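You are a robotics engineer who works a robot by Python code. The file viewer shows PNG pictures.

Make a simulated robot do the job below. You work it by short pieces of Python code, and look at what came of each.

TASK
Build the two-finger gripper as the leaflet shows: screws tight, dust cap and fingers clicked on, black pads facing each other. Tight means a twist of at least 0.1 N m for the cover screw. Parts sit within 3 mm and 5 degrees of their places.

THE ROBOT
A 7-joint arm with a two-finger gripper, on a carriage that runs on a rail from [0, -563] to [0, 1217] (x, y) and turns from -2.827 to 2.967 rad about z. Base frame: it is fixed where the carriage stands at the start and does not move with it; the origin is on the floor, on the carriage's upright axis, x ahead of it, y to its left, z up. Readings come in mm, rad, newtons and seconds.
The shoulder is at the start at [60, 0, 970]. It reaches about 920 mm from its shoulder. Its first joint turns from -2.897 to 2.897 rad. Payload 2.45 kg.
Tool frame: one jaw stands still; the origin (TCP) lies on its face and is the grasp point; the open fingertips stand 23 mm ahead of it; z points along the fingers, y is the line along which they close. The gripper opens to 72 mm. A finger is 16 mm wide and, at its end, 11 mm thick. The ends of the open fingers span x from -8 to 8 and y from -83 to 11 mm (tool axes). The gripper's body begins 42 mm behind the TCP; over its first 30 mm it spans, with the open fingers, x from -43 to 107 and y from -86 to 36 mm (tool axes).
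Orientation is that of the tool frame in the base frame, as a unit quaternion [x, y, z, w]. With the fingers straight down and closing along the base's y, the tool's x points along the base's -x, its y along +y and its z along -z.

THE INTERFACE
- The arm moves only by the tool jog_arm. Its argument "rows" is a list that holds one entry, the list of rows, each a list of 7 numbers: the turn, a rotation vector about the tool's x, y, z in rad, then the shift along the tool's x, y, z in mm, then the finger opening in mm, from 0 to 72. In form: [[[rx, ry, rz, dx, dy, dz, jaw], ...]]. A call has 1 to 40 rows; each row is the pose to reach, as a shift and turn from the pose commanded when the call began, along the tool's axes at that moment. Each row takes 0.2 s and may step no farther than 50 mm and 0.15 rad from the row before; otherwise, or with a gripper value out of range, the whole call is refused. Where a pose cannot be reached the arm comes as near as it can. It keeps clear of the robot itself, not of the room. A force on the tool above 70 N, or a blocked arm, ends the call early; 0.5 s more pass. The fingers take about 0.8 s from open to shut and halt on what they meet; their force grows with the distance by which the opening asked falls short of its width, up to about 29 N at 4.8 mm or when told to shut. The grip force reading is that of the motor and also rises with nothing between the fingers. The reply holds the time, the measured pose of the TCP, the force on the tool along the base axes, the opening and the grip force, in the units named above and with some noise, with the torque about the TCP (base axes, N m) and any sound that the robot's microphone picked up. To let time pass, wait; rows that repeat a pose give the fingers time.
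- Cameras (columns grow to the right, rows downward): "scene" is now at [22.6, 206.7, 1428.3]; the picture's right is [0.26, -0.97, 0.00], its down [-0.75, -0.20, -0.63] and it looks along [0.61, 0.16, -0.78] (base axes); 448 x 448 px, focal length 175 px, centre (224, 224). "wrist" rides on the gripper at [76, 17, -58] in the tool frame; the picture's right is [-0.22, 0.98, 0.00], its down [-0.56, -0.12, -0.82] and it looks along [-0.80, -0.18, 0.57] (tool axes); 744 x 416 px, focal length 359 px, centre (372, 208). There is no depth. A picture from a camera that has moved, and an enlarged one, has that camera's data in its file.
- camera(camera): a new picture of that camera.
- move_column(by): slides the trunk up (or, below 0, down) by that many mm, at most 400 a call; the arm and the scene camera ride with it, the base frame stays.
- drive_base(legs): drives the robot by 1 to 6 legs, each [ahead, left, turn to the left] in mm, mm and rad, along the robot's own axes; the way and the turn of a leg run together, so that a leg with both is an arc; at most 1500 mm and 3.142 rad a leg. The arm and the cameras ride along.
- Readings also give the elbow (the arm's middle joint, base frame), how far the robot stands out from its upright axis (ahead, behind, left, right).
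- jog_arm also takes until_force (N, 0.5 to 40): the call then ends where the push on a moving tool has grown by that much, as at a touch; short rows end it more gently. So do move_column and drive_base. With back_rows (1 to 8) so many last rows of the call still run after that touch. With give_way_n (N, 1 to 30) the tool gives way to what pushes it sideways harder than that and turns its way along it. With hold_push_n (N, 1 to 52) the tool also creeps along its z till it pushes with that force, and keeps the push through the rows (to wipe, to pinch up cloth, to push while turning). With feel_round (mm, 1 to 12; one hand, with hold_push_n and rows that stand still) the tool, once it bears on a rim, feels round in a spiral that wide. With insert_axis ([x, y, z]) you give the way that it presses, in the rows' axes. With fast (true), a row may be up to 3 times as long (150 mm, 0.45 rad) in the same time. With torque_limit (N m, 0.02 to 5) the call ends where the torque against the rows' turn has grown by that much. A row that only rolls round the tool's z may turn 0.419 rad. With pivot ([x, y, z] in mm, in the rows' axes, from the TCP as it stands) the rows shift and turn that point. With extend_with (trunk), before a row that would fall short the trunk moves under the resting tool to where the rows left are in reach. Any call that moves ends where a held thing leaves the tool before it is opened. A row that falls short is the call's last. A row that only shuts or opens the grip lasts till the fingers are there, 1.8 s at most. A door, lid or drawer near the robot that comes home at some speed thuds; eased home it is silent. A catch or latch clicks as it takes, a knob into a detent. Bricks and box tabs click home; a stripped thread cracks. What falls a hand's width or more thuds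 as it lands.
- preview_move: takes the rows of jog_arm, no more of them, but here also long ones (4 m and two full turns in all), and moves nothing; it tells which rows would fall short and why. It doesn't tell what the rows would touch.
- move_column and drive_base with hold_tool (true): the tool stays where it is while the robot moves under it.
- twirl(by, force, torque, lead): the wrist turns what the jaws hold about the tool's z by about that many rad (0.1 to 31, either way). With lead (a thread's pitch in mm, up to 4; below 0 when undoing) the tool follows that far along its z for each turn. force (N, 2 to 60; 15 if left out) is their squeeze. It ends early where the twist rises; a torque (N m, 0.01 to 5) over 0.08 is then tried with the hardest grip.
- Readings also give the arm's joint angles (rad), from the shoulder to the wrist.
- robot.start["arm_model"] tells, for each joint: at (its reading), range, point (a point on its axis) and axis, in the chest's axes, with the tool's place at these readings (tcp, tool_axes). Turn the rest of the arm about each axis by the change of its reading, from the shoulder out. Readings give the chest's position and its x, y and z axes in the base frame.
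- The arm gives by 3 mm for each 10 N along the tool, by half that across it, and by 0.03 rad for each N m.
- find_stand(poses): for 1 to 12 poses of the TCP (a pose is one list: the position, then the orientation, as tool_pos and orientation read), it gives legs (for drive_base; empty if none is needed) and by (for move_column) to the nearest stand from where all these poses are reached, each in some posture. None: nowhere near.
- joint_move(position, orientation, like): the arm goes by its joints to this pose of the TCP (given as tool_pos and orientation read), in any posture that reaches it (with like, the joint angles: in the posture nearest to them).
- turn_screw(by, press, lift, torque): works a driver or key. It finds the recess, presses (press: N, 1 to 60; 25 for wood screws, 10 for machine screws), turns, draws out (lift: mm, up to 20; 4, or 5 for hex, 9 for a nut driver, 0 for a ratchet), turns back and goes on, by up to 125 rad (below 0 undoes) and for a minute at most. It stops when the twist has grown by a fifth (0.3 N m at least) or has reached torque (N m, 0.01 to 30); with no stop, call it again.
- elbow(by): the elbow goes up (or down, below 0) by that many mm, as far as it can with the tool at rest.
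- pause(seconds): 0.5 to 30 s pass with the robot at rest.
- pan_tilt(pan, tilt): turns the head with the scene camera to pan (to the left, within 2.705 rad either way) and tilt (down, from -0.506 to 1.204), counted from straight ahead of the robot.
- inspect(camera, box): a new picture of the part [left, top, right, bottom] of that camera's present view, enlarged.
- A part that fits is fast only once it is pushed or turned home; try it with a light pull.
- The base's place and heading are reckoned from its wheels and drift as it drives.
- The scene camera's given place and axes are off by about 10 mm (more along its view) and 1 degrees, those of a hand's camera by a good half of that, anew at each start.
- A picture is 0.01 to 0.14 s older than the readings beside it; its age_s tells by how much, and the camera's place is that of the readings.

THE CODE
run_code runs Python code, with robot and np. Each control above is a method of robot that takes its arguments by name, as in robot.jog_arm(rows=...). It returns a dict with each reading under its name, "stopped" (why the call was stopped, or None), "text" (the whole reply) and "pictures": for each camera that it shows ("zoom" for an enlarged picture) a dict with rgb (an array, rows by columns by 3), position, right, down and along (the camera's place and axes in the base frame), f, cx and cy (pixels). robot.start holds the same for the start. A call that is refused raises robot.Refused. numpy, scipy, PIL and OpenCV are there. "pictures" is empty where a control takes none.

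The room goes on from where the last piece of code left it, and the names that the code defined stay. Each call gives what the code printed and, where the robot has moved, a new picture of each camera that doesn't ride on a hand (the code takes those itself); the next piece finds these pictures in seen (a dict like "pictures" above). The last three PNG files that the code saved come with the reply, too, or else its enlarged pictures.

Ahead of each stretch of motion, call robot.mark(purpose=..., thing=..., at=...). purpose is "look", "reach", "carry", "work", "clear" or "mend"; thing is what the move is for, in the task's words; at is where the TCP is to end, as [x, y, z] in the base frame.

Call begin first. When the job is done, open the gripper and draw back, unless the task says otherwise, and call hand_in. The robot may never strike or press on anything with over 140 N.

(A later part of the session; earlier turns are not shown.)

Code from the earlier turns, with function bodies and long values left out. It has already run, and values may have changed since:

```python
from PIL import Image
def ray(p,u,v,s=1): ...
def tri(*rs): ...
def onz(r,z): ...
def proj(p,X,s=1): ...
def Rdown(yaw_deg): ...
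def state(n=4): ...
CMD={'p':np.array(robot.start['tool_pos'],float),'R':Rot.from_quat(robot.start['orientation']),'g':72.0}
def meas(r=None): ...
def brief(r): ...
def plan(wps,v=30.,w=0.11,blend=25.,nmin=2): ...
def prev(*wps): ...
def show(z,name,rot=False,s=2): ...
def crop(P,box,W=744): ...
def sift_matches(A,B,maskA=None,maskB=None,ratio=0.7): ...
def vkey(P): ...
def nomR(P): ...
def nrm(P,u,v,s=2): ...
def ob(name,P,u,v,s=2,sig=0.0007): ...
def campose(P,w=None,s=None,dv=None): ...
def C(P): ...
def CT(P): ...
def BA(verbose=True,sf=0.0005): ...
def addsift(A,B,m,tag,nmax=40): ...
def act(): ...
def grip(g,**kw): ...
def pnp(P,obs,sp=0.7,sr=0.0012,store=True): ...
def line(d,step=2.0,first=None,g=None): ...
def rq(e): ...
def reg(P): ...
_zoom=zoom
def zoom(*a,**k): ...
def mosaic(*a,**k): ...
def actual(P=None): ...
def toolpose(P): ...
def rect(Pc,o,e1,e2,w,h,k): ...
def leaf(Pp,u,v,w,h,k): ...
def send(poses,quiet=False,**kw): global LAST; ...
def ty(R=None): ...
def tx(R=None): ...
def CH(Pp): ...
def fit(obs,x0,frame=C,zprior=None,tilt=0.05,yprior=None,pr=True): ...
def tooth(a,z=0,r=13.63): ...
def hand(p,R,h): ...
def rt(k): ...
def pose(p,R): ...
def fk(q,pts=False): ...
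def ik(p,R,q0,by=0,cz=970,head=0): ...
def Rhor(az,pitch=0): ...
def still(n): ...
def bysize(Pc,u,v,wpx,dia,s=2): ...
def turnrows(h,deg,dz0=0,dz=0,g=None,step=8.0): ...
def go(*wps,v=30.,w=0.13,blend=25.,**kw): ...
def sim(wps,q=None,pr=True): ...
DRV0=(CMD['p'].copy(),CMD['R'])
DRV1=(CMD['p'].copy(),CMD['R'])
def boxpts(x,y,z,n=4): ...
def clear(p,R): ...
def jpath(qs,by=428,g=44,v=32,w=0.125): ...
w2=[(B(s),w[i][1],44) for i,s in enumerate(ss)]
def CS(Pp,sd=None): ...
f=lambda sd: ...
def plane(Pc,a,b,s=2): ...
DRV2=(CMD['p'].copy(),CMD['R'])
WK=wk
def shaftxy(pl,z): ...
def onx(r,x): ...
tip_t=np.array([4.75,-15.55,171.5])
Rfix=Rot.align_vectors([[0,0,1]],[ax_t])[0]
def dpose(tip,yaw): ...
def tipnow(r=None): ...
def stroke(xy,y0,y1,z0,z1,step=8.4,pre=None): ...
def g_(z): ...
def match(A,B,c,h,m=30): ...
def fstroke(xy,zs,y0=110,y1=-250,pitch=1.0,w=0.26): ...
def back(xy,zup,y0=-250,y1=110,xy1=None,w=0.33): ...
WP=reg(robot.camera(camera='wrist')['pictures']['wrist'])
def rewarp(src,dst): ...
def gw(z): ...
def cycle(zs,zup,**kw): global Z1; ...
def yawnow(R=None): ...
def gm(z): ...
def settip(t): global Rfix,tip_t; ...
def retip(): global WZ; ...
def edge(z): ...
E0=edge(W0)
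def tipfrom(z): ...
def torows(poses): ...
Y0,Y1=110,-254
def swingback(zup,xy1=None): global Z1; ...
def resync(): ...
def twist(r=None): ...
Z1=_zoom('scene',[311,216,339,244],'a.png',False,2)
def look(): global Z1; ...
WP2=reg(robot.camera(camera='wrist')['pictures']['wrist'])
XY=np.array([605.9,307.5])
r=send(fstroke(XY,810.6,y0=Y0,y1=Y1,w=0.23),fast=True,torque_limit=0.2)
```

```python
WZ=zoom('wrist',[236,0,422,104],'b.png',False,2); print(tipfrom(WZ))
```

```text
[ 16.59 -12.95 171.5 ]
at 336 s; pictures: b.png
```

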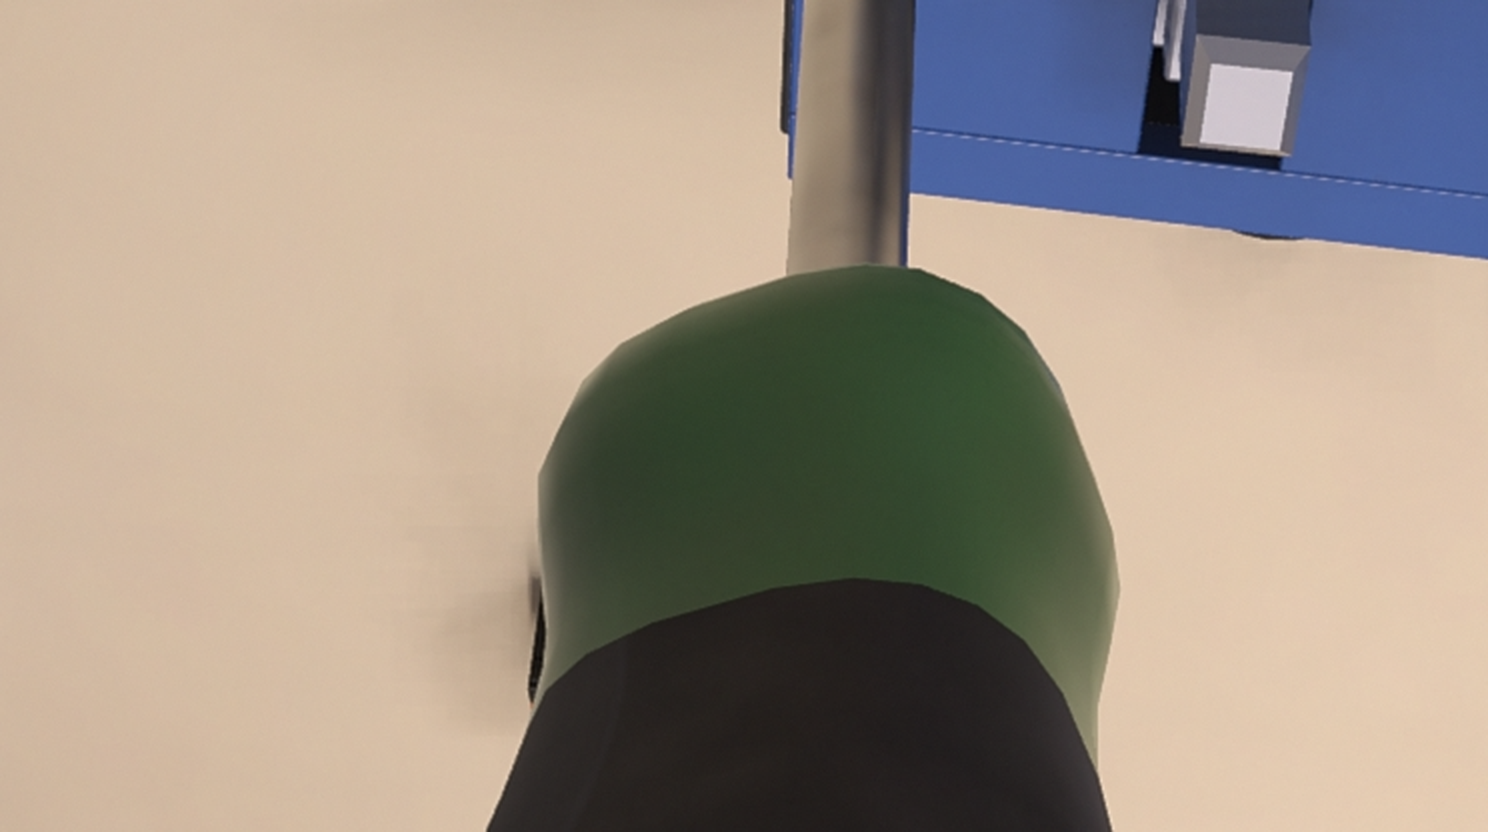

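```python
a,b=onz(ray(C(WZ),1137,153,2),809.9),onz(ray(C(WZ),1281,169,2),809.9); print(a,b,(a+b)/2, onz(ray(C(WZ),1246,107,2),825.9),onz(ray(C(WZ),788,178,2),809.9))
pl=[plane(C(WZ),(860,0),(847.5,266)), plane(CS(Z1),(385,274),(583,0))]
print(shaftxy(pl,822), onz(ray(CS(Z1),377,305,2),816), onz(ray(CS(Z1),385,274,2),822))
o,n=plane(CT(WZ),(860,0),(847.5,266)); 
for x in (15,16,17): print(x, (n@o-n[0]*x-n[2]*171)/n[1], (n@o-n[0]*x*100/171-n[2]*100)/n[1])
```

```text
[581.47 364.03 809.9 ] [568.91 363.87 809.9 ] [575.19 363.95 809.9 ] [575.02 349.29 825.9 ] [611.18 370.12 809.9 ]
[606.34 308.54] [605.24 307.5  816.  ] [605.72 308.88 822.  ]
15 -14.264326823208506 -14.853860118115973
16 -13.919472132966538 -14.652190708617747
17 -13.57461744272457 -14.450521299119517
at 336 s; pictures: none, as the robot has not moved
```

```python
def tipfrom(z):
    dx=(E0-edge(z))*0.126
    return np.array([4.75+dx,-15.55+0.14*dx,171.0])
settip(tipfrom(WZ))
XY=np.array([605.4,307.5])
r=send(fstroke(XY,809.4,y0=Y0,y1=Y1,w=0.21),fast=True,torque_limit=0.2)
print('tip meas',tipnow(),yawnow())
if not r['stopped']: swingback(820.5)
look()
```

```text
tip_t [ 15.8 -14.  171. ] [ 0.6  -5.19  0.  ]
t 345.6 pos [586.9 301.6 983.8] cmd [590.47 302.34 984.1 ] rot err [0. 0. 0.] F [0.4, -0.3, -1.0] M [0.04, 0.01, -0.02] gap 32.1 gf 29.5 stop stopped in row 35: the torque grew by the amount asked; the commanded pose is now the measured one
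    joint angles: [-0.456, 1.175, -1.627, 1.529, 0.469, 2.133, 2.515] | joints allow a turn about the tool's z of: [1.047, -6.283] | stopped in row 35: the torque grew by the amount asked; the commanded pose is now the measured one
tip meas [603.84 306.78 812.42] 110.8389384656542
(array([ 4.34, -6.51]), np.float32(0.98516065)) (array([ 0.51, -1.01]), np.float32(0.73866546)) sank 1.2639340864812616
at 346 s; pictures: scene, a.png
```

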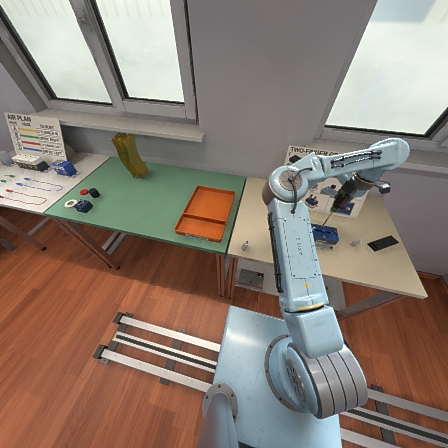

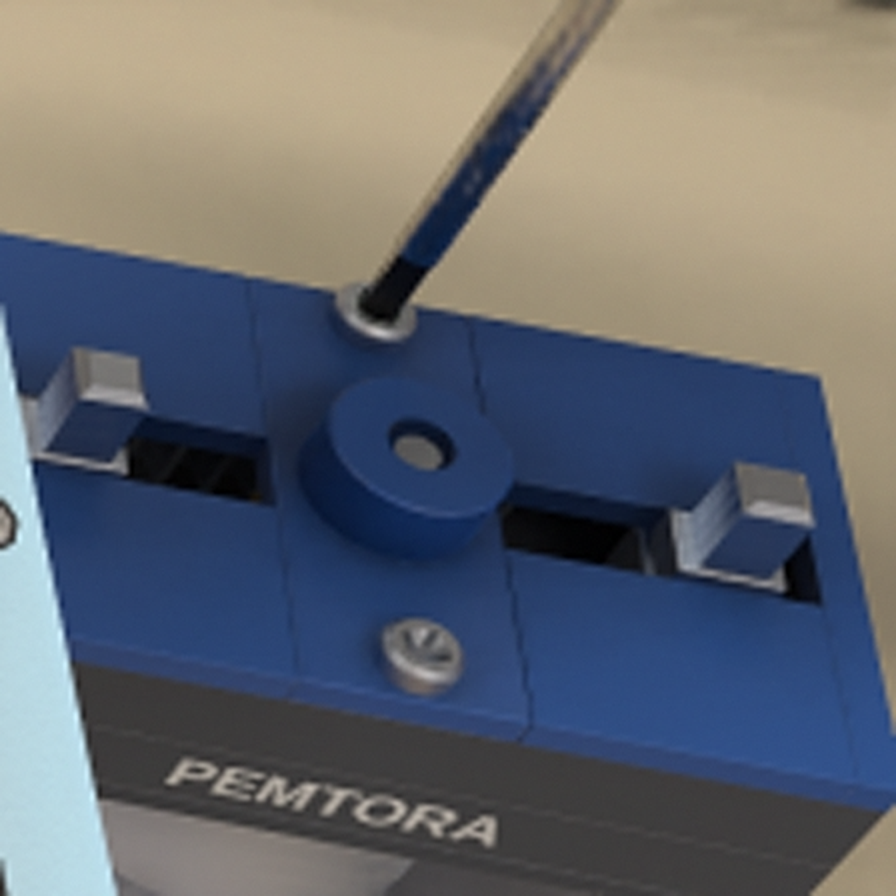

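```python
y,z=resync()
r=send(stroke(XY,y,y-12,z-3.5,z-3.5,step=2,pre=[dpose([*XY,z-3.5],y)])+[dpose([*XY,z-3.5],y-12)]*2,torque_limit=0.35)
print('tip meas',tipnow(),yawnow())
print(WK); print(w2); print(DRV0,DRV1,DRV2)
```

```text
tip_t [ 15.53 -14.04 171.  ] [ 0.59 -5.11  0.  ]
resync [604.85 307.55 812.94] 110.85604861142934
t 347.5 pos [588.4 305.9 983.4] cmd [589.75 305.32 980.99] rot err [ 0.06 -0.13 -0.01] F [-0.9, 0.2, 9.3] M [0.14, -0.05, 0.01] gap 32.1 gf 29.2 stop None
    mean force: [-0.5, 0.55, 9.29] | joint angles: [-0.457, 1.213, -1.674, 1.532, 0.476, 2.203, 2.667] | joints allow a turn about the tool's z of: [0.873, -6.283]
tip meas [604.43 308.25 811.89] 98.85604861142934
[(array([424.87,  87.91, 869.98]), Rotation.from_matrix(array([[ 0.07,  0.01,  1.  ],
                            [ 0.  , -1.  ,  0.01],
                            [ 1.  ,  0.  , -0.07]])), 0), (array([428.77,  68.47, 878.06]), Rotation.from_matrix(array([[ 0.06,  0.22,  0.97],
                            [ 0.11, -0.97,  0.21],
                            [ 0.99,  0.1 , -0.08]])), 0), (array([439.59,  52.72, 889.48]), Rotation.from_matrix(array([[ 0.03,  0.42,  0.91],
                            [ 0.22, -0.89,  0.4 ],
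                            [ 0.97,  0.19, -0.12]])), 0), (array([456.04,  42.51, 903.92]), Rotation.from_matrix(array([[-0.03,  0.59,  0.81],
                            [ 0.33, -0.76,  0.57],
                            [ 0.94,  0.28, -0.18]])), 0), (array([478.19,  38.38, 921.91]), Rotation.from_matrix(array([[-0.11,  0.74,  0.67],
                            [ 0.44, -0.57,  0.7 ],
                            [ 0.89,  0.37, -0.26]])), 0), (array([500.75,  43.75, 940.67]), Rotation.from_matrix(array([[-0.2 ,  0.83,  0.52],
                            [ 0.52, -0.36,  0.77],
                            [ 0.83,  0.43, -0.35]])), 0), (array([523.21,  57.53, 960.17]), Rotation.from_matrix(array([[-0.31,  0.87,  0.38],
                            [ 0.58, -0.14,  0.81],
                            [ 0.76,  0.47, -0.46]])), 0), (array([545.11,  80.25, 980.64]), Rotation.from_matrix(array([[-0.44,  0.87,  0.23],
                            [ 0.61,  0.1 ,  0.79],
                            [ 0.66,  0.48, -0.57]])), 0), (array([561.4 , 110.18, 998.39]), Rotation.from_matrix(array([[-0.56,  0.82,  0.1 ],
                            [ 0.61,  0.32,  0.72],
                            [ 0.56,  0.47, -0.68]])), 0), (array([ 572.37,  146.29, 1013.64]), Rotation.from_matrix(array([[-0.68,  0.74,  0.01],
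                            [ 0.58,  0.53,  0.62],
                            [ 0.45,  0.43, -0.78]])), 0), (array([ 577.41,  188.8 , 1026.18]), Rotation.from_matrix(array([[-0.79,  0.61, -0.05],
                            [ 0.52,  0.71,  0.48],
                            [ 0.33,  0.35, -0.87]])), 0), (array([ 574.93,  232.44, 1033.29]), Rotation.from_matrix(array([[-0.88,  0.47, -0.07],
                            [ 0.43,  0.84,  0.33],
                            [ 0.22,  0.26, -0.94]])), 0), (array([ 565.78,  276.89, 1035.3 ]), Rotation.from_matrix(array([[-0.94,  0.33, -0.06],
                            [ 0.31,  0.93,  0.17],
                            [ 0.11,  0.14, -0.98]])), 0), (array([ 549.58,  322.15, 1031.6 ]), Rotation.from_matrix(array([[-0.98,  0.17,  0.  ],
                            [ 0.17,  0.98,  0.  ],
                            [ 0.  ,  0.  , -1.  ]])), 0)]
[(array([438. , 119.5, 814. ]), Rotation.from_matrix(array([[-1.,  0.,  0.],
                            [ 0.,  1.,  0.],
                            [ 0.,  0., -1.]])), 44), (array([430.72, 121.56, 823.38]), Rotation.from_matrix(array([[-0.98,  0.19, -0.05],
                            [ 0.18,  0.97,  0.15],
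                            [ 0.08,  0.13, -0.99]])), 44), (array([422.06, 122.87, 829.55]), Rotation.from_matrix(array([[-0.92,  0.38, -0.07],
                            [ 0.34,  0.89,  0.3 ],
                            [ 0.17,  0.25, -0.95]])), 44), (array([412.42, 123.41, 832.77]), Rotation.from_matrix(array([[-0.84,  0.55, -0.05],
                            [ 0.47,  0.76,  0.45],
                            [ 0.28,  0.35, -0.89]])), 44), (array([402.21, 123.18, 833.3 ]), Rotation.from_matrix(array([[-0.71,  0.7 ,  0.01],
                            [ 0.57,  0.57,  0.59],
                            [ 0.4 ,  0.43, -0.81]])), 44), (array([391.81, 122.15, 831.41]), Rotation.from_matrix(array([[-0.58,  0.8 ,  0.11],
                            [ 0.63,  0.36,  0.69],
                            [ 0.52,  0.47, -0.72]])), 44), (array([381.63, 120.3 , 827.37]), Rotation.from_matrix(array([[-0.45,  0.86,  0.23],
                            [ 0.64,  0.13,  0.76],
                            [ 0.62,  0.49, -0.61]])), 44), (array([372.07, 117.62, 821.44]), Rotation.from_matrix(array([[-0.31,  0.87,  0.38],
                            [ 0.61, -0.12,  0.78],
                            [ 0.73,  0.47, -0.5 ]])), 44), (array([363.53, 114.08, 813.88]), Rotation.from_matrix(array([[-0.19,  0.83,  0.52],
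                            [ 0.55, -0.35,  0.76],
                            [ 0.81,  0.43, -0.39]])), 44), (array([356.4 , 109.67, 804.97]), Rotation.from_matrix(array([[-0.09,  0.74,  0.67],
                            [ 0.46, -0.56,  0.68],
                            [ 0.88,  0.37, -0.3 ]])), 44), (array([351.08, 104.38, 794.96]), Rotation.from_matrix(array([[-0.  ,  0.6 ,  0.8 ],
                            [ 0.35, -0.75,  0.56],
                            [ 0.94,  0.28, -0.21]])), 44), (array([347.98,  98.18, 784.11]), Rotation.from_matrix(array([[ 0.04,  0.42,  0.9 ],
                            [ 0.23, -0.88,  0.4 ],
                            [ 0.97,  0.19, -0.14]])), 44), (array([347.48,  91.06, 772.71]), Rotation.from_matrix(array([[ 0.06,  0.23,  0.97],
                            [ 0.12, -0.97,  0.22],
                            [ 0.99,  0.1 , -0.09]])), 44), (array([350.,  83., 761.]), Rotation.from_matrix(array([[ 0.05,  0.  ,  1.  ],
                            [ 0.  , -1.  ,  0.  ],
                            [ 1.  ,  0.  , -0.05]])), 44)]
(array([502.42, 147.43, 767.6 ]), Rotation.from_matrix(array([[ 0.1,  1. ,  0. ],
                            [ 1. , -0.1,  0. ],
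                            [ 0. ,  0. , -1. ]]))) (array([441.5, 118. , 768.6]), Rotation.from_matrix(array([[-1.,  0.,  0.],
                            [ 0.,  1.,  0.],
                            [ 0.,  0., -1.]]))) (array([426.3,  84.7, 757.5]), Rotation.from_matrix(array([[ 0.07,  0.01,  1.  ],
                            [ 0.  , -1.  ,  0.01],
                            [ 1.  ,  0.  , -0.07]])))
at 348 s; pictures: scene, b.png
```

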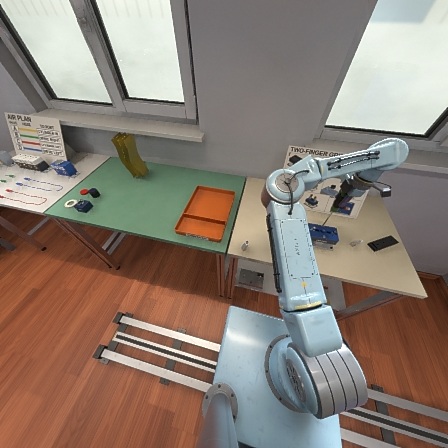

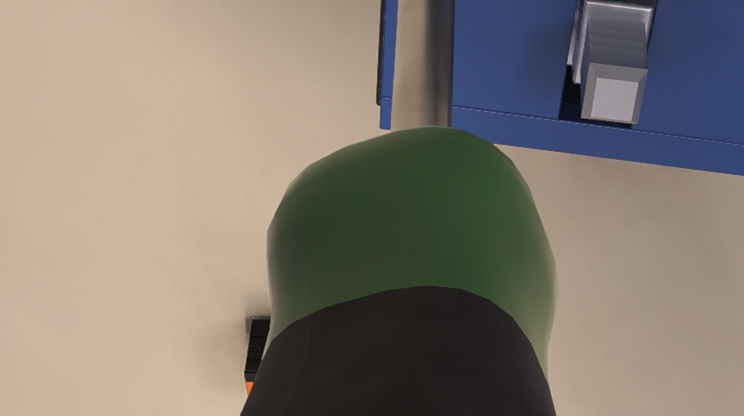

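```python
def edge(z):
    a=gw(z)[150:450,850:890].mean(1); m=(a[:,1]-a[:,0])/(a[:,1]+a[:,0])
    lo,hi=m[:15].mean(),m[-30:].mean(); th=lo+(hi-lo)*0.35; i=np.argmax(m>th)
    return 150+i-1+(th-m[i-1])/(m[i]-m[i-1])
old=tip_t.copy(); retip(); CMD['p']=CMD['p']+CMD['R'].apply(old-tip_t)
y=yawnow()
r=send(stroke(XY,y,y-36,z-3.6,z-3.7,step=3.6)+[dpose([*XY,z-3.7],y-36)],torque_limit=0.25)
print('tip meas',tipnow(),yawnow())
Z1=_zoom('scene',[311,216,339,244],'a.png',False,2)
```

```text
tip_t [ 17.42 -13.78 171.  ] [ 0.68 -5.73  0.  ]
t 349.9 pos [591.  315.9 982.9] cmd [591.46 314.94 980.95] rot err [-0.11  0.16  0.14] F [-1.2, 1.1, 7.2] M [0.11, 0.13, 0.0] gap 32.1 gf 28.9 stop None
    joint angles: [-0.456, 1.381, -1.888, 1.576, 0.457, 2.515, 3.03] | joints allow a turn about the tool's z of: [0.175, -6.283]
tip meas [604.47 308.15 811.17] 62.85722552291369
at 350 s; pictures: scene, b.png, a.png
```

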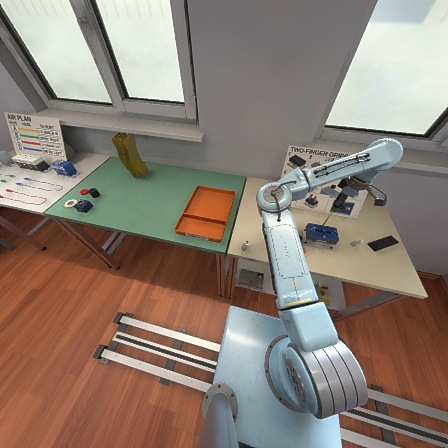

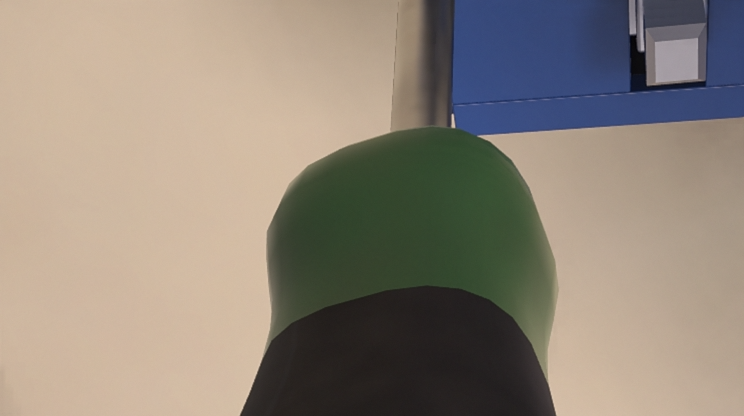

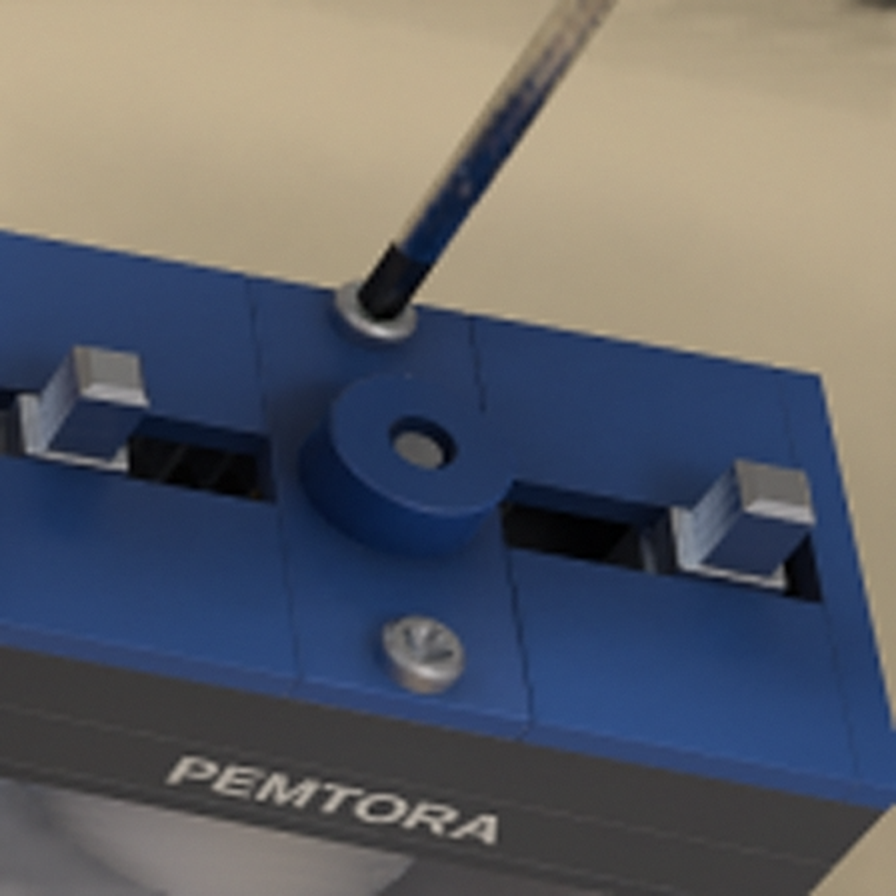

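```python
retip(); y=yawnow()-360
r=send(back(XY,820.0,y0=y,y1=y+364),fast=True)
print('tip meas',tipnow(),yawnow())
Z1=_zoom('scene',[311,216,339,244],'a.png',False,2)
```

```text
tip_t [ 17.67 -13.74 171.  ] [ 0.69 -5.82  0.  ]
t 354.7 pos [591.3 313.6 990.9] cmd [590.97 313.95 991.73] rot err [-0.2   0.1  -0.05] F [-0.4, -0.6, -0.6] M [0.01, 0.05, 0.0] gap 32.1 gf 29.0 stop None
    joint angles: [0.15, 0.534, -0.14, 1.56, -0.141, 1.215, -1.869] | joints allow a turn about the tool's z of: [6.283, -1.745]
tip meas [605.42 306.56 819.16] 66.85732882534955
at 355 s; pictures: scene, b.png, a.png
```

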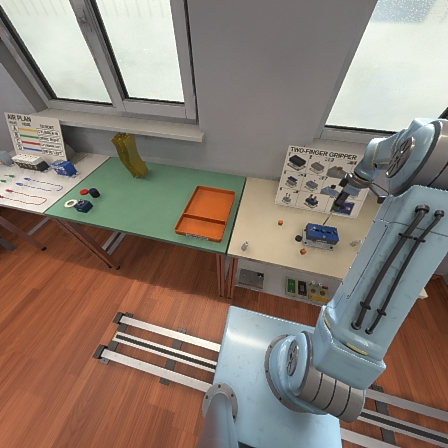

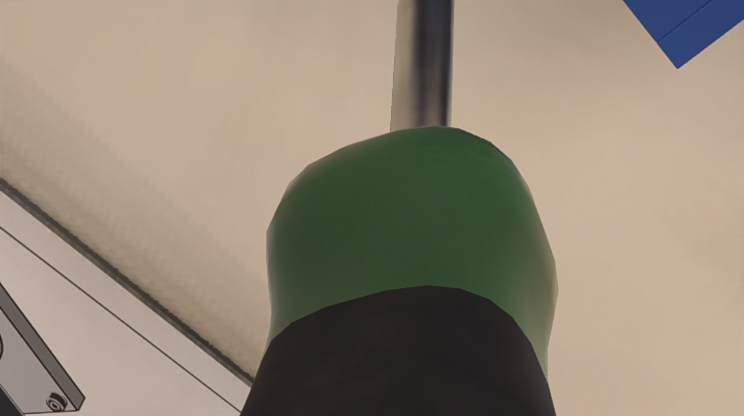

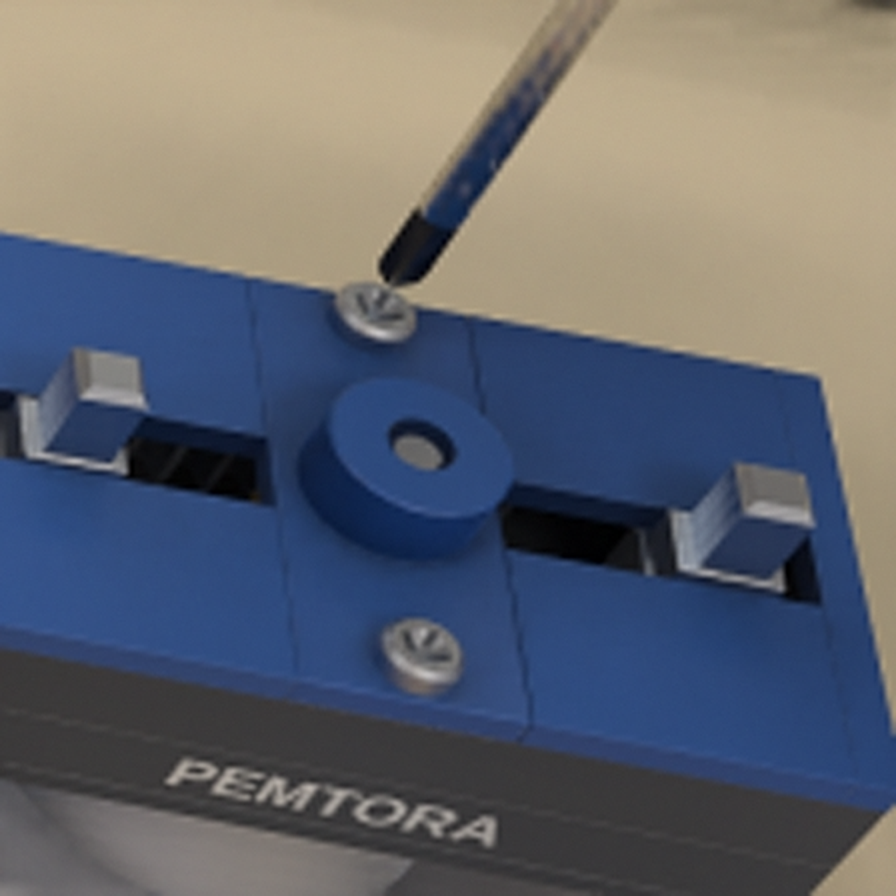

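```python
y=yawnow()
pre=[dpose([*XY,zz],y) for zz in (815.5,811.5,809.0)]
r=send(stroke(XY,y,y-170,808.8,808.4,step=6,pre=pre),torque_limit=0.22)
print('tip meas',tipnow(),yawnow())
Z1=_zoom('scene',[311,216,339,244],'a.png',False,2)
```

```text
t 357.7 pos [597.6 321.1 983.7] cmd [598.   321.44 980.44] rot err [0. 0. 0.] F [0.1, 1.7, -0.2] M [0.02, 0.04, -0.03] gap 32.1 gf 28.7 stop stopped in row 11: the torque grew by the amount asked; the commanded pose is now the measured one
    joint angles: [-0.012, 0.543, -0.333, 1.599, -0.019, 1.115, -1.141] | joints allow a turn about the tool's z of: [5.76, -2.618] | stopped in row 11: the torque grew by the amount asked; the commanded pose is now the measured one
tip meas [604.3  307.17 811.93] 23.595473607743813
at 358 s; pictures: scene, a.png
```

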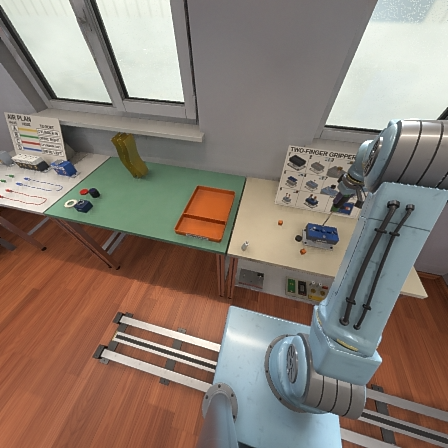

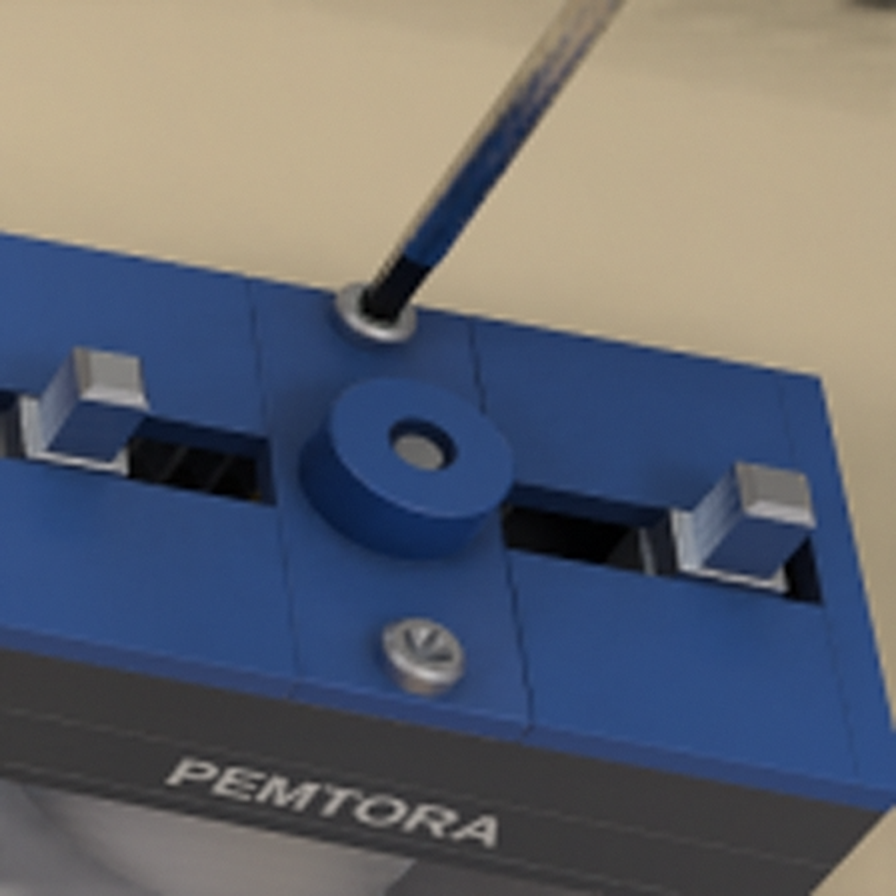

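```python
y,z=resync()
r=send(stroke(XY,y,y-12,z-3.5,z-3.5,step=2,pre=[dpose([*XY,z-3.5],y)])+[dpose([*XY,z-3.5],y-12)]*2,torque_limit=0.35)
print('tip meas',tipnow(),yawnow())
```

```text
tip_t [ 18.49 -13.63 171.  ] [ 0.73 -6.09  0.  ]
resync [603.52 306.84 811.59] 23.649688201441773
t 359.6 pos [602.2 321.6 984.1] cmd [602.46 323.03 979.9 ] rot err [0.18 0.07 0.55] F [-1.9, 0.0, 6.4] M [0.09, 0.11, 0.34] gap 32.1 gf 28.8 stop None
    mean force: [-1.07, 0.78, 7.29] | joint angles: [-0.058, 0.557, -0.389, 1.59, -0.002, 1.115, -0.951] | joints allow a turn about the tool's z of: [5.585, -2.793]
tip meas [605.06 306.65 812.24] 11.649688201441771
at 360 s; pictures: scene, b.png
```

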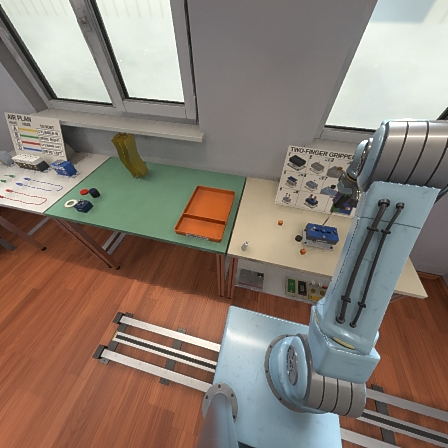

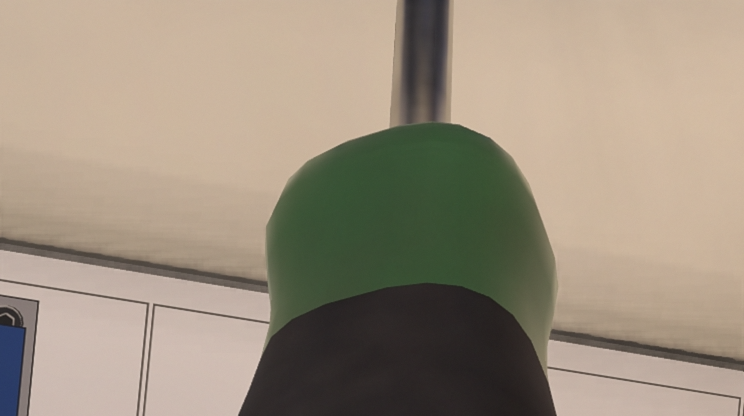

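```python
y=yawnow()
wb=[dpose([*XY,822],y+3),dpose([XY[0]-2,XY[1]-2,852],y)]+[(p,R*Rfix,0) for p,R,g in WK[::-1][2:-2]]
RB=DRV2[1]*Rfix
wb+=[(np.array([428.,70,868]),WK[1][1]*Rfix,0),(np.array([426.3,84.7,835]),RB,0),(np.array([426.3,84.7,790]),RB,0)]
for p,R,g in plan(wb,30,0.13,20): print(p.round(),(p+R.apply(tip_t)).round())
prev(*wb)
```

```text
[602. 323. 987.] [605. 307. 816.]
[ 601.  322. 1009.] [604. 306. 837.]
[ 598.  313. 1024.] [597. 302. 852.]
[ 594.  298. 1026.] [587. 296. 854.]
[ 590.  283. 1028.] [577. 291. 856.]
[ 585.  268. 1029.] [569. 286. 859.]
[ 581.  253. 1031.] [562. 282. 862.]
[ 577.  238. 1032.] [557. 277. 866.]
[ 576.  217. 1031.] [555. 271. 868.]
[ 577.  192. 1026.] [557. 262. 870.]
[ 575.  169. 1020.] [560. 254. 871.]
[ 572.  147. 1013.] [562. 245. 872.]
[ 566.  126. 1005.] [564. 237. 873.]
[559. 107. 996.] [566. 228. 874.]
[550.  90. 986.] [568. 220. 874.]
[540.  75. 976.] [571. 211. 874.]
[529.  63. 965.] [573. 203. 874.]
[517.  54. 955.] [575. 195. 874.]
[504.  46. 944.] [577. 186. 874.]
[492.  42. 933.] [579. 178. 873.]
[480.  39. 923.] [581. 169. 872.]
[468.  40. 914.] [584. 161. 871.]
[457.  43. 904.] [586. 153. 870.]
[447.  48. 896.] [588. 144. 868.]
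[439.  55. 887.] [590. 136. 865.]
[432.  64. 876.] [591. 128. 858.]
[428.  73. 862.] [594. 119. 847.]
[427.  81. 844.] [597. 107. 831.]
[426.  85. 820.] [598. 102. 808.]
[426.  85. 797.] [598. 102. 786.]
[426.  85. 790.] [598. 102. 778.]
every row is in reach
at 360 s; pictures: scene
```

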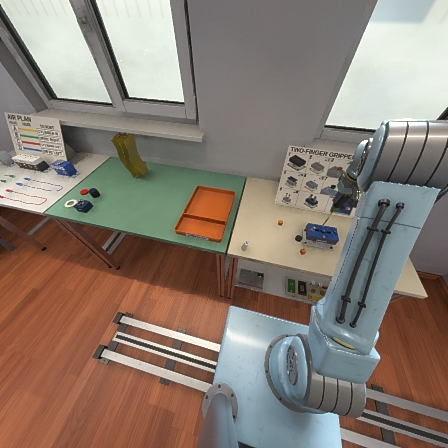

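```python
robot.mark(purpose='carry',thing='screwdriver',at=[426.3,84.7,757.5])
r=go(*wb,blend=20)
A60=reg(robot.camera(camera='wrist')['pictures']['wrist']); show(A60,'a.png')
p,R=act(); print(p+R.apply(tip_t))
WZ=zoom('wrist',[236,0,422,104],None); print(tipfrom(WZ))
```

```text
t 366.2 pos [426.5  84.6 789.2] cmd [426.3  84.7 790. ] rot err [ 0.16 -0.11 -0.27] F [0.8, 0.4, -1.1] M [0.02, 0.07, -0.04] gap 32.1 gf 29.1 stop None
    joint angles: [0.637, 1.138, -0.531, 2.143, 1.389, 2.302, -0.607] | joints allow a turn about the tool's z of: [3.84, -2.443]
actual [427.44  85.62 790.19] off [1.14 0.92 0.19] rot [ 0.14 -0.2  -0.28]
[598.83 102.11 779.1 ]
[ 19.05 -13.55 171.  ]
at 366 s; pictures: scene, a.png
```

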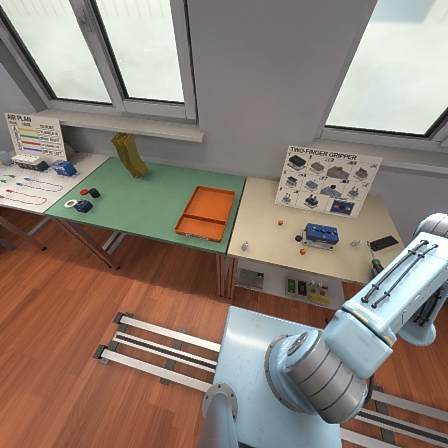

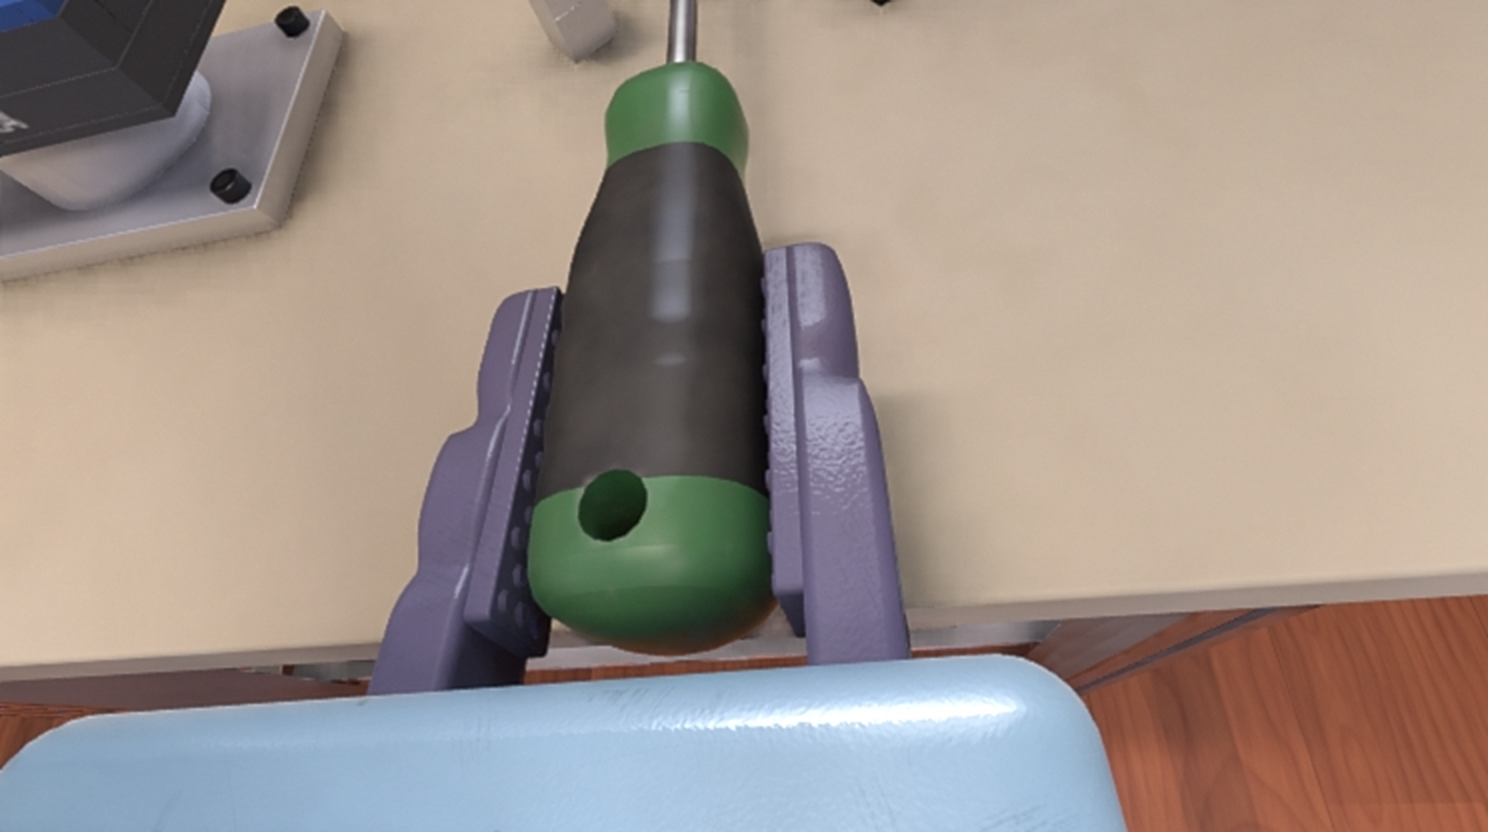

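```python
ps=[(np.array([425.8,84.7,z]),RB,0) for z in (783,772,764,761)]
r=send(ps)
r=send(line([0,0,-8],1.5),until_force=3)
A61=reg(robot.camera(camera='wrist')['pictures']['wrist']); show(A61,'a.png')
p,R=act(); print(p+R.apply(tip_t))
```

```text
t 367.3 pos [425.9  83.5 760.6] cmd [425.8  84.7 761. ] rot err [ 0.18 -0.27 -0.1 ] F [-0.3, -0.1, 0.0] M [-0.03, 0.07, 0.01] gap 32.1 gf 29.1 stop None
    joint angles: [0.661, 1.203, -0.492, 2.107, 1.4, 2.309, -0.648] | joints allow a turn about the tool's z of: [3.84, -2.269]
t 368.7 pos [424.9  84.5 758. ] cmd [425.8   84.7  758.33] rot err [ 0.17 -0.11 -0.1 ] F [0.2, -1.0, 1.1] M [-0.04, -0.01, -0.02] gap 32.1 gf 28.9 stop stopped in row 5: the force on the tool changed by as much as was asked; the commanded pose now lies on the row's line, as far along as the tool got
    joint angles: [0.656, 1.213, -0.497, 2.103, 1.396, 2.327, -0.656] | joints allow a turn about the tool's z of: [3.84, -2.269] | stopped in row 5: the force on the tool changed by as much as was asked; the commanded pose now lies on the row's line, as far along as the tool got
actual [426.03  85.48 758.74] off [0.23 0.78 0.4 ] rot [ 0.13 -0.2  -0.15]
[597.38 102.35 747.66]
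at 369 s; pictures: scene, a.png
```

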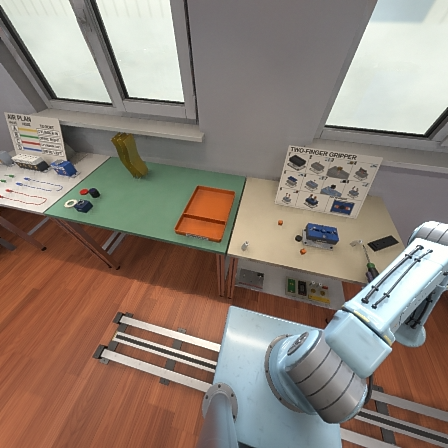

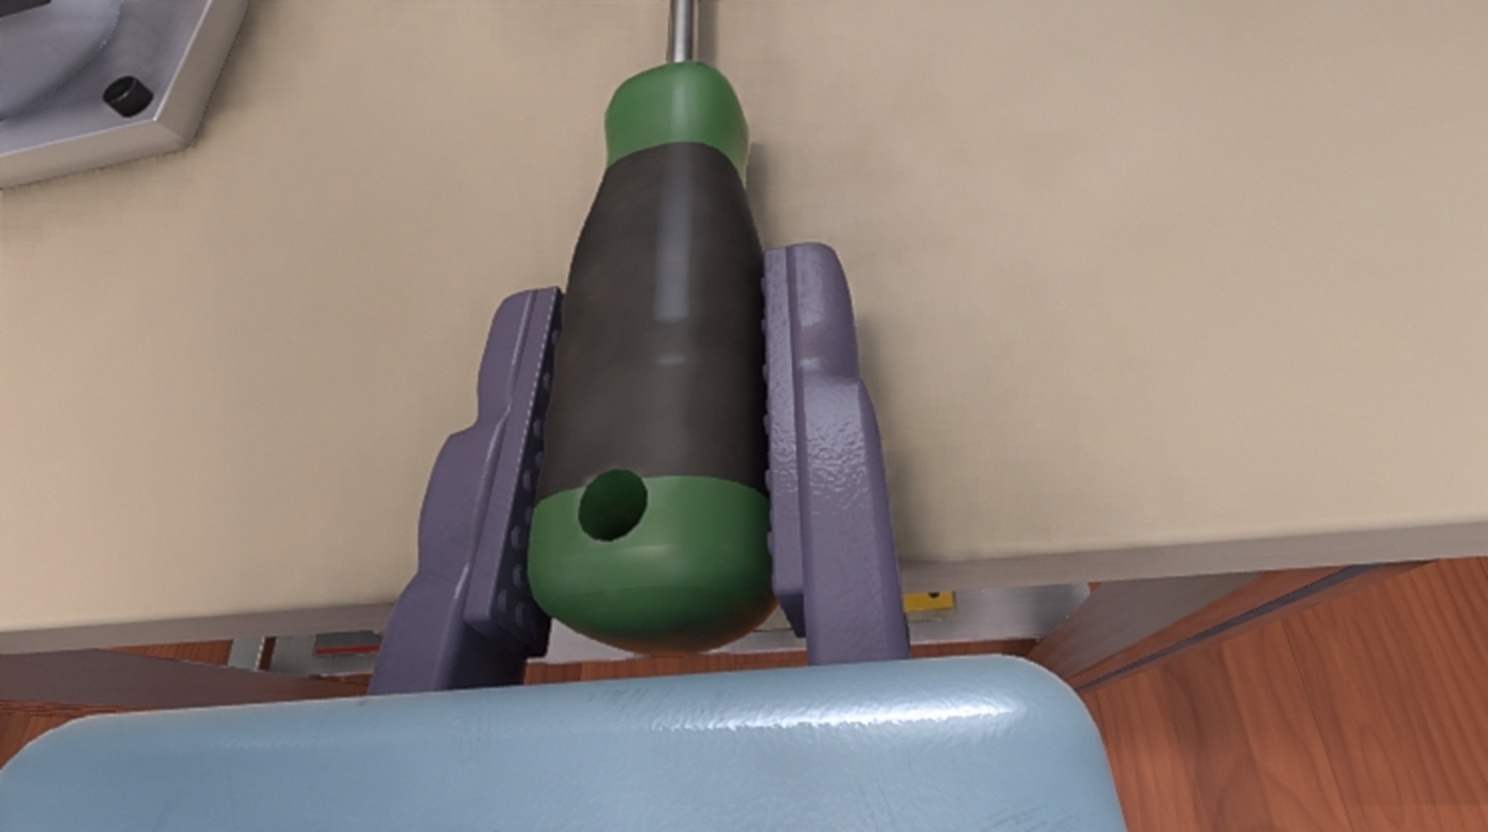

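```python
robot.mark(purpose='clear',thing='screwdriver',at=[425.8,83.0,758.3])
r=send([(CMD['p']+[0,-0.5,0],RB,38),(CMD['p']+[0,-2.0,0],RB,44)])
A62=reg(robot.camera(camera='wrist')['pictures']['wrist']); show(A62,'a.png')
```

```text
t 369.8 pos [426.2  81.4 758.4] cmd [425.8   82.7  758.33] rot err [ 0.17 -0.11 -0.1 ] F [-0.9, 0.1, -0.1] M [-0.02, 0.0, -0.03] gap 44.2 gf 0.0 stop None
    joint angles: [0.656, 1.215, -0.503, 2.096, 1.398, 2.323, -0.648] | joints allow a turn about the tool's z of: [3.84, -2.269]
at 370 s; pictures: scene, a.png
```

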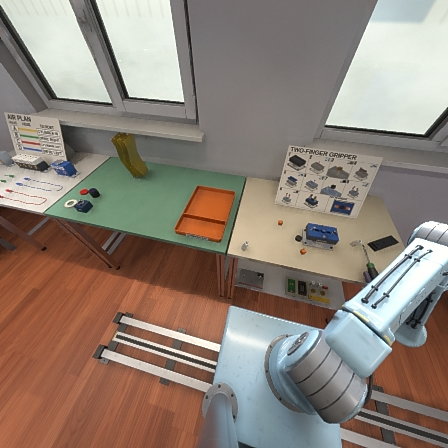

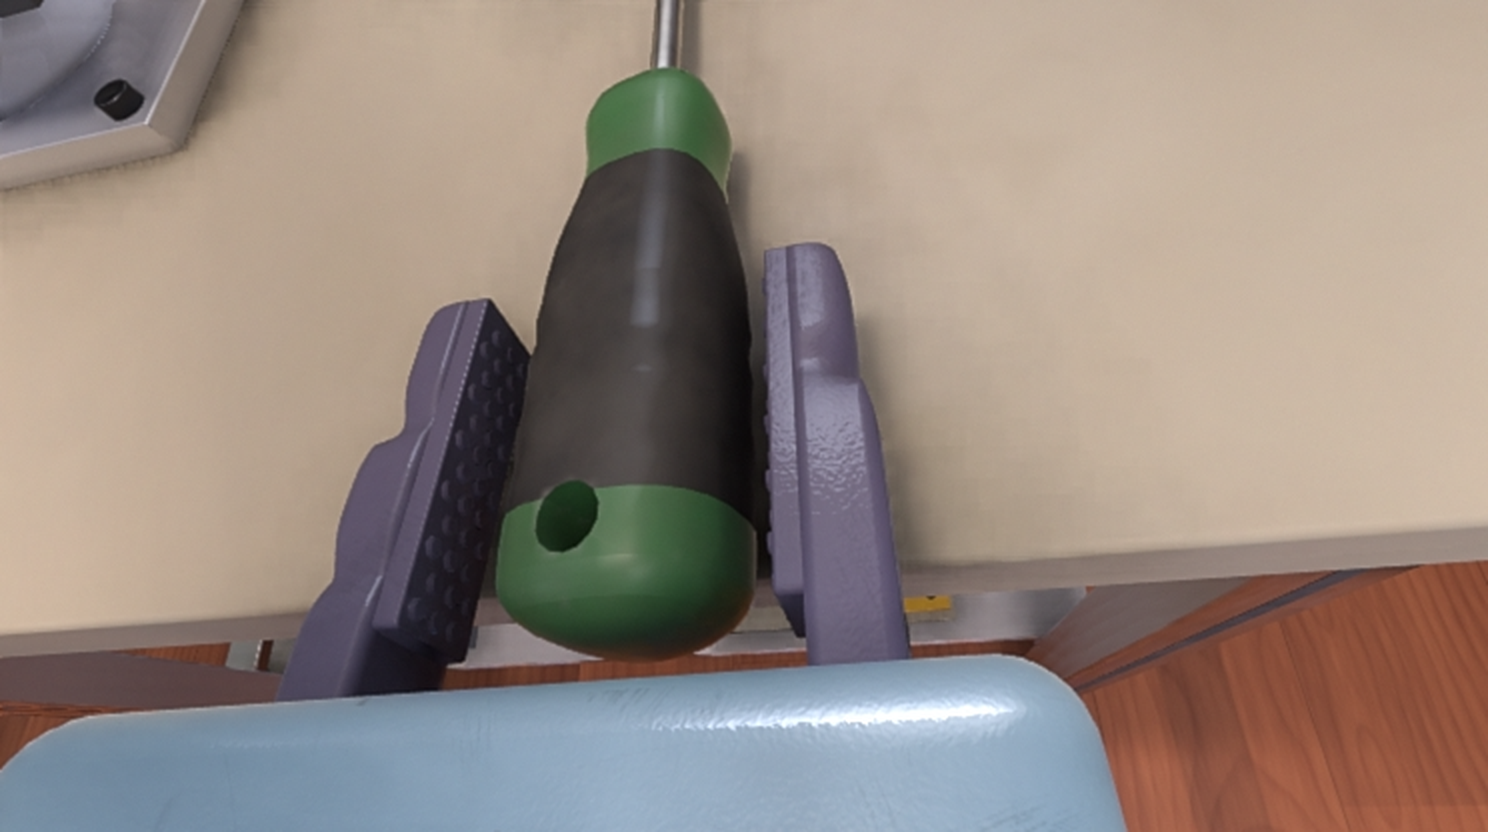

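```python
def hullpts(g):
    pts=[[x,y,z] for x in (-43,107) for y in (-86,36) for z in (-42,-72)]
    pts+=[[x,y,23] for x in (-8,8) for y in (11,0,-g,-g-11)]+[[x,y,-20] for x in (-8,8) for y in (17,-g-17)]
    return np.array(pts,float)
Rs=[R for p,R,g in w2[::-1]][2:]
n=len(Rs)
wt=[(np.array([421,82.7,800.]),RB,44)]
for i,R in enumerate(Rs):
    s=(i+1)/n
    wt.append((np.array([421+(440-421)*s-18*np.sin(np.pi*s),82.7+(119.5-82.7)*np.sin(s*np.pi/2),814+24*np.sin(np.pi*(0.08+0.92*s))]),R,44))
for p,R,g in plan(wt,30,0.13,15):
    H=p+R.apply(hullpts(g)); print(p.round(),'body min z',H[:8,2].min().round(),'finger min z',H[8:,2].min().round(),'max x',H[:,0].max().round())
prev(*wt)
```

```text
[425.  83. 766.] body min z 731.0 finger min z 754.0 max x 449.0
[422.  83. 788.] body min z 753.0 finger min z 776.0 max x 447.0
[421.  83. 804.] body min z 766.0 finger min z 791.0 max x 445.0
[420.  85. 811.] body min z 768.0 finger min z 795.0 max x 445.0
[419.  86. 818.] body min z 770.0 finger min z 799.0 max x 445.0
[418.  88. 824.] body min z 772.0 finger min z 803.0 max x 444.0
[417.  90. 828.] body min z 773.0 finger min z 803.0 max x 442.0
[415.  92. 830.] body min z 774.0 finger min z 802.0 max x 440.0
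[414.  95. 832.] body min z 775.0 finger min z 801.0 max x 439.0
[413.  97. 834.] body min z 777.0 finger min z 800.0 max x 437.0
[412.  99. 835.] body min z 779.0 finger min z 798.0 max x 436.0
[412. 102. 837.] body min z 782.0 finger min z 797.0 max x 434.0
[412. 104. 837.] body min z 785.0 finger min z 795.0 max x 437.0
[412. 106. 838.] body min z 788.0 finger min z 794.0 max x 443.0
[412. 108. 838.] body min z 792.0 finger min z 793.0 max x 450.0
[413. 109. 837.] body min z 797.0 finger min z 791.0 max x 456.0
[414. 111. 837.] body min z 801.0 finger min z 790.0 max x 462.0
[416. 113. 836.] body min z 806.0 finger min z 789.0 max x 467.0
[417. 114. 834.] body min z 812.0 finger min z 788.0 max x 472.0
[420. 115. 832.] body min z 817.0 finger min z 788.0 max x 476.0
[422. 116. 831.] body min z 823.0 finger min z 788.0 max x 481.0
[424. 117. 828.] body min z 829.0 finger min z 788.0 max x 484.0
[427. 118. 826.] body min z 834.0 finger min z 788.0 max x 486.0
[430. 119. 823.] body min z 840.0 finger min z 788.0 max x 487.0
[433. 119. 820.] body min z 846.0 finger min z 789.0 max x 487.0
[437. 119. 817.] body min z 851.0 finger min z 790.0 max x 485.0
[439. 119. 815.] body min z 855.0 finger min z 791.0 max x 484.0
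[440. 120. 814.] body min z 856.0 finger min z 791.0 max x 483.0
every row is in reach
at 370 s; pictures: scene
```

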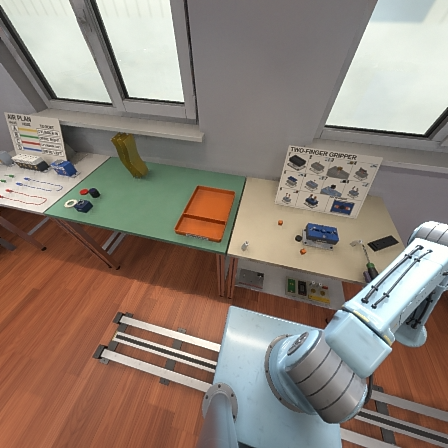

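```python
wt=[(p+[0,0,6*(1-i/len(wt))],R,g) for i,(p,R,g) in enumerate(wt)]
robot.mark(purpose='reach',thing='screwdriver',at=[441.5,118,768.6])
r=go(*wt,blend=15,w=0.14)
A63=reg(robot.camera(camera='wrist')['pictures']['wrist']); show(A63,'a.png')
act()
print(proj(C(A63),[441,100.8+15.7,758],2),proj(C(A63),[441,100.8-15.7,758],2),proj(C(A63),[597,102.3,745],2))
```

```text
t 375.7 pos [439.6 120.2 812.4] cmd [440.   119.5  814.46] rot err [-0.11 -0.23 -0.11] F [-0.9, 0.1, 0.7] M [-0.02, 0.01, 0.01] gap 44.2 gf 0.0 stop None
    joint angles: [0.342, 0.761, -0.475, 1.904, 0.396, 0.71, -1.372] | joints allow a turn about the tool's z of: [5.934, -2.793]
actual [439.24 119.73 812.2 ] off [-0.76  0.23 -2.26] rot [-0.16 -0.21 -0.06]
[751.32 177.2 ] [594.26 206.98] [801.37 507.32]
at 376 s; pictures: scene, a.png
```

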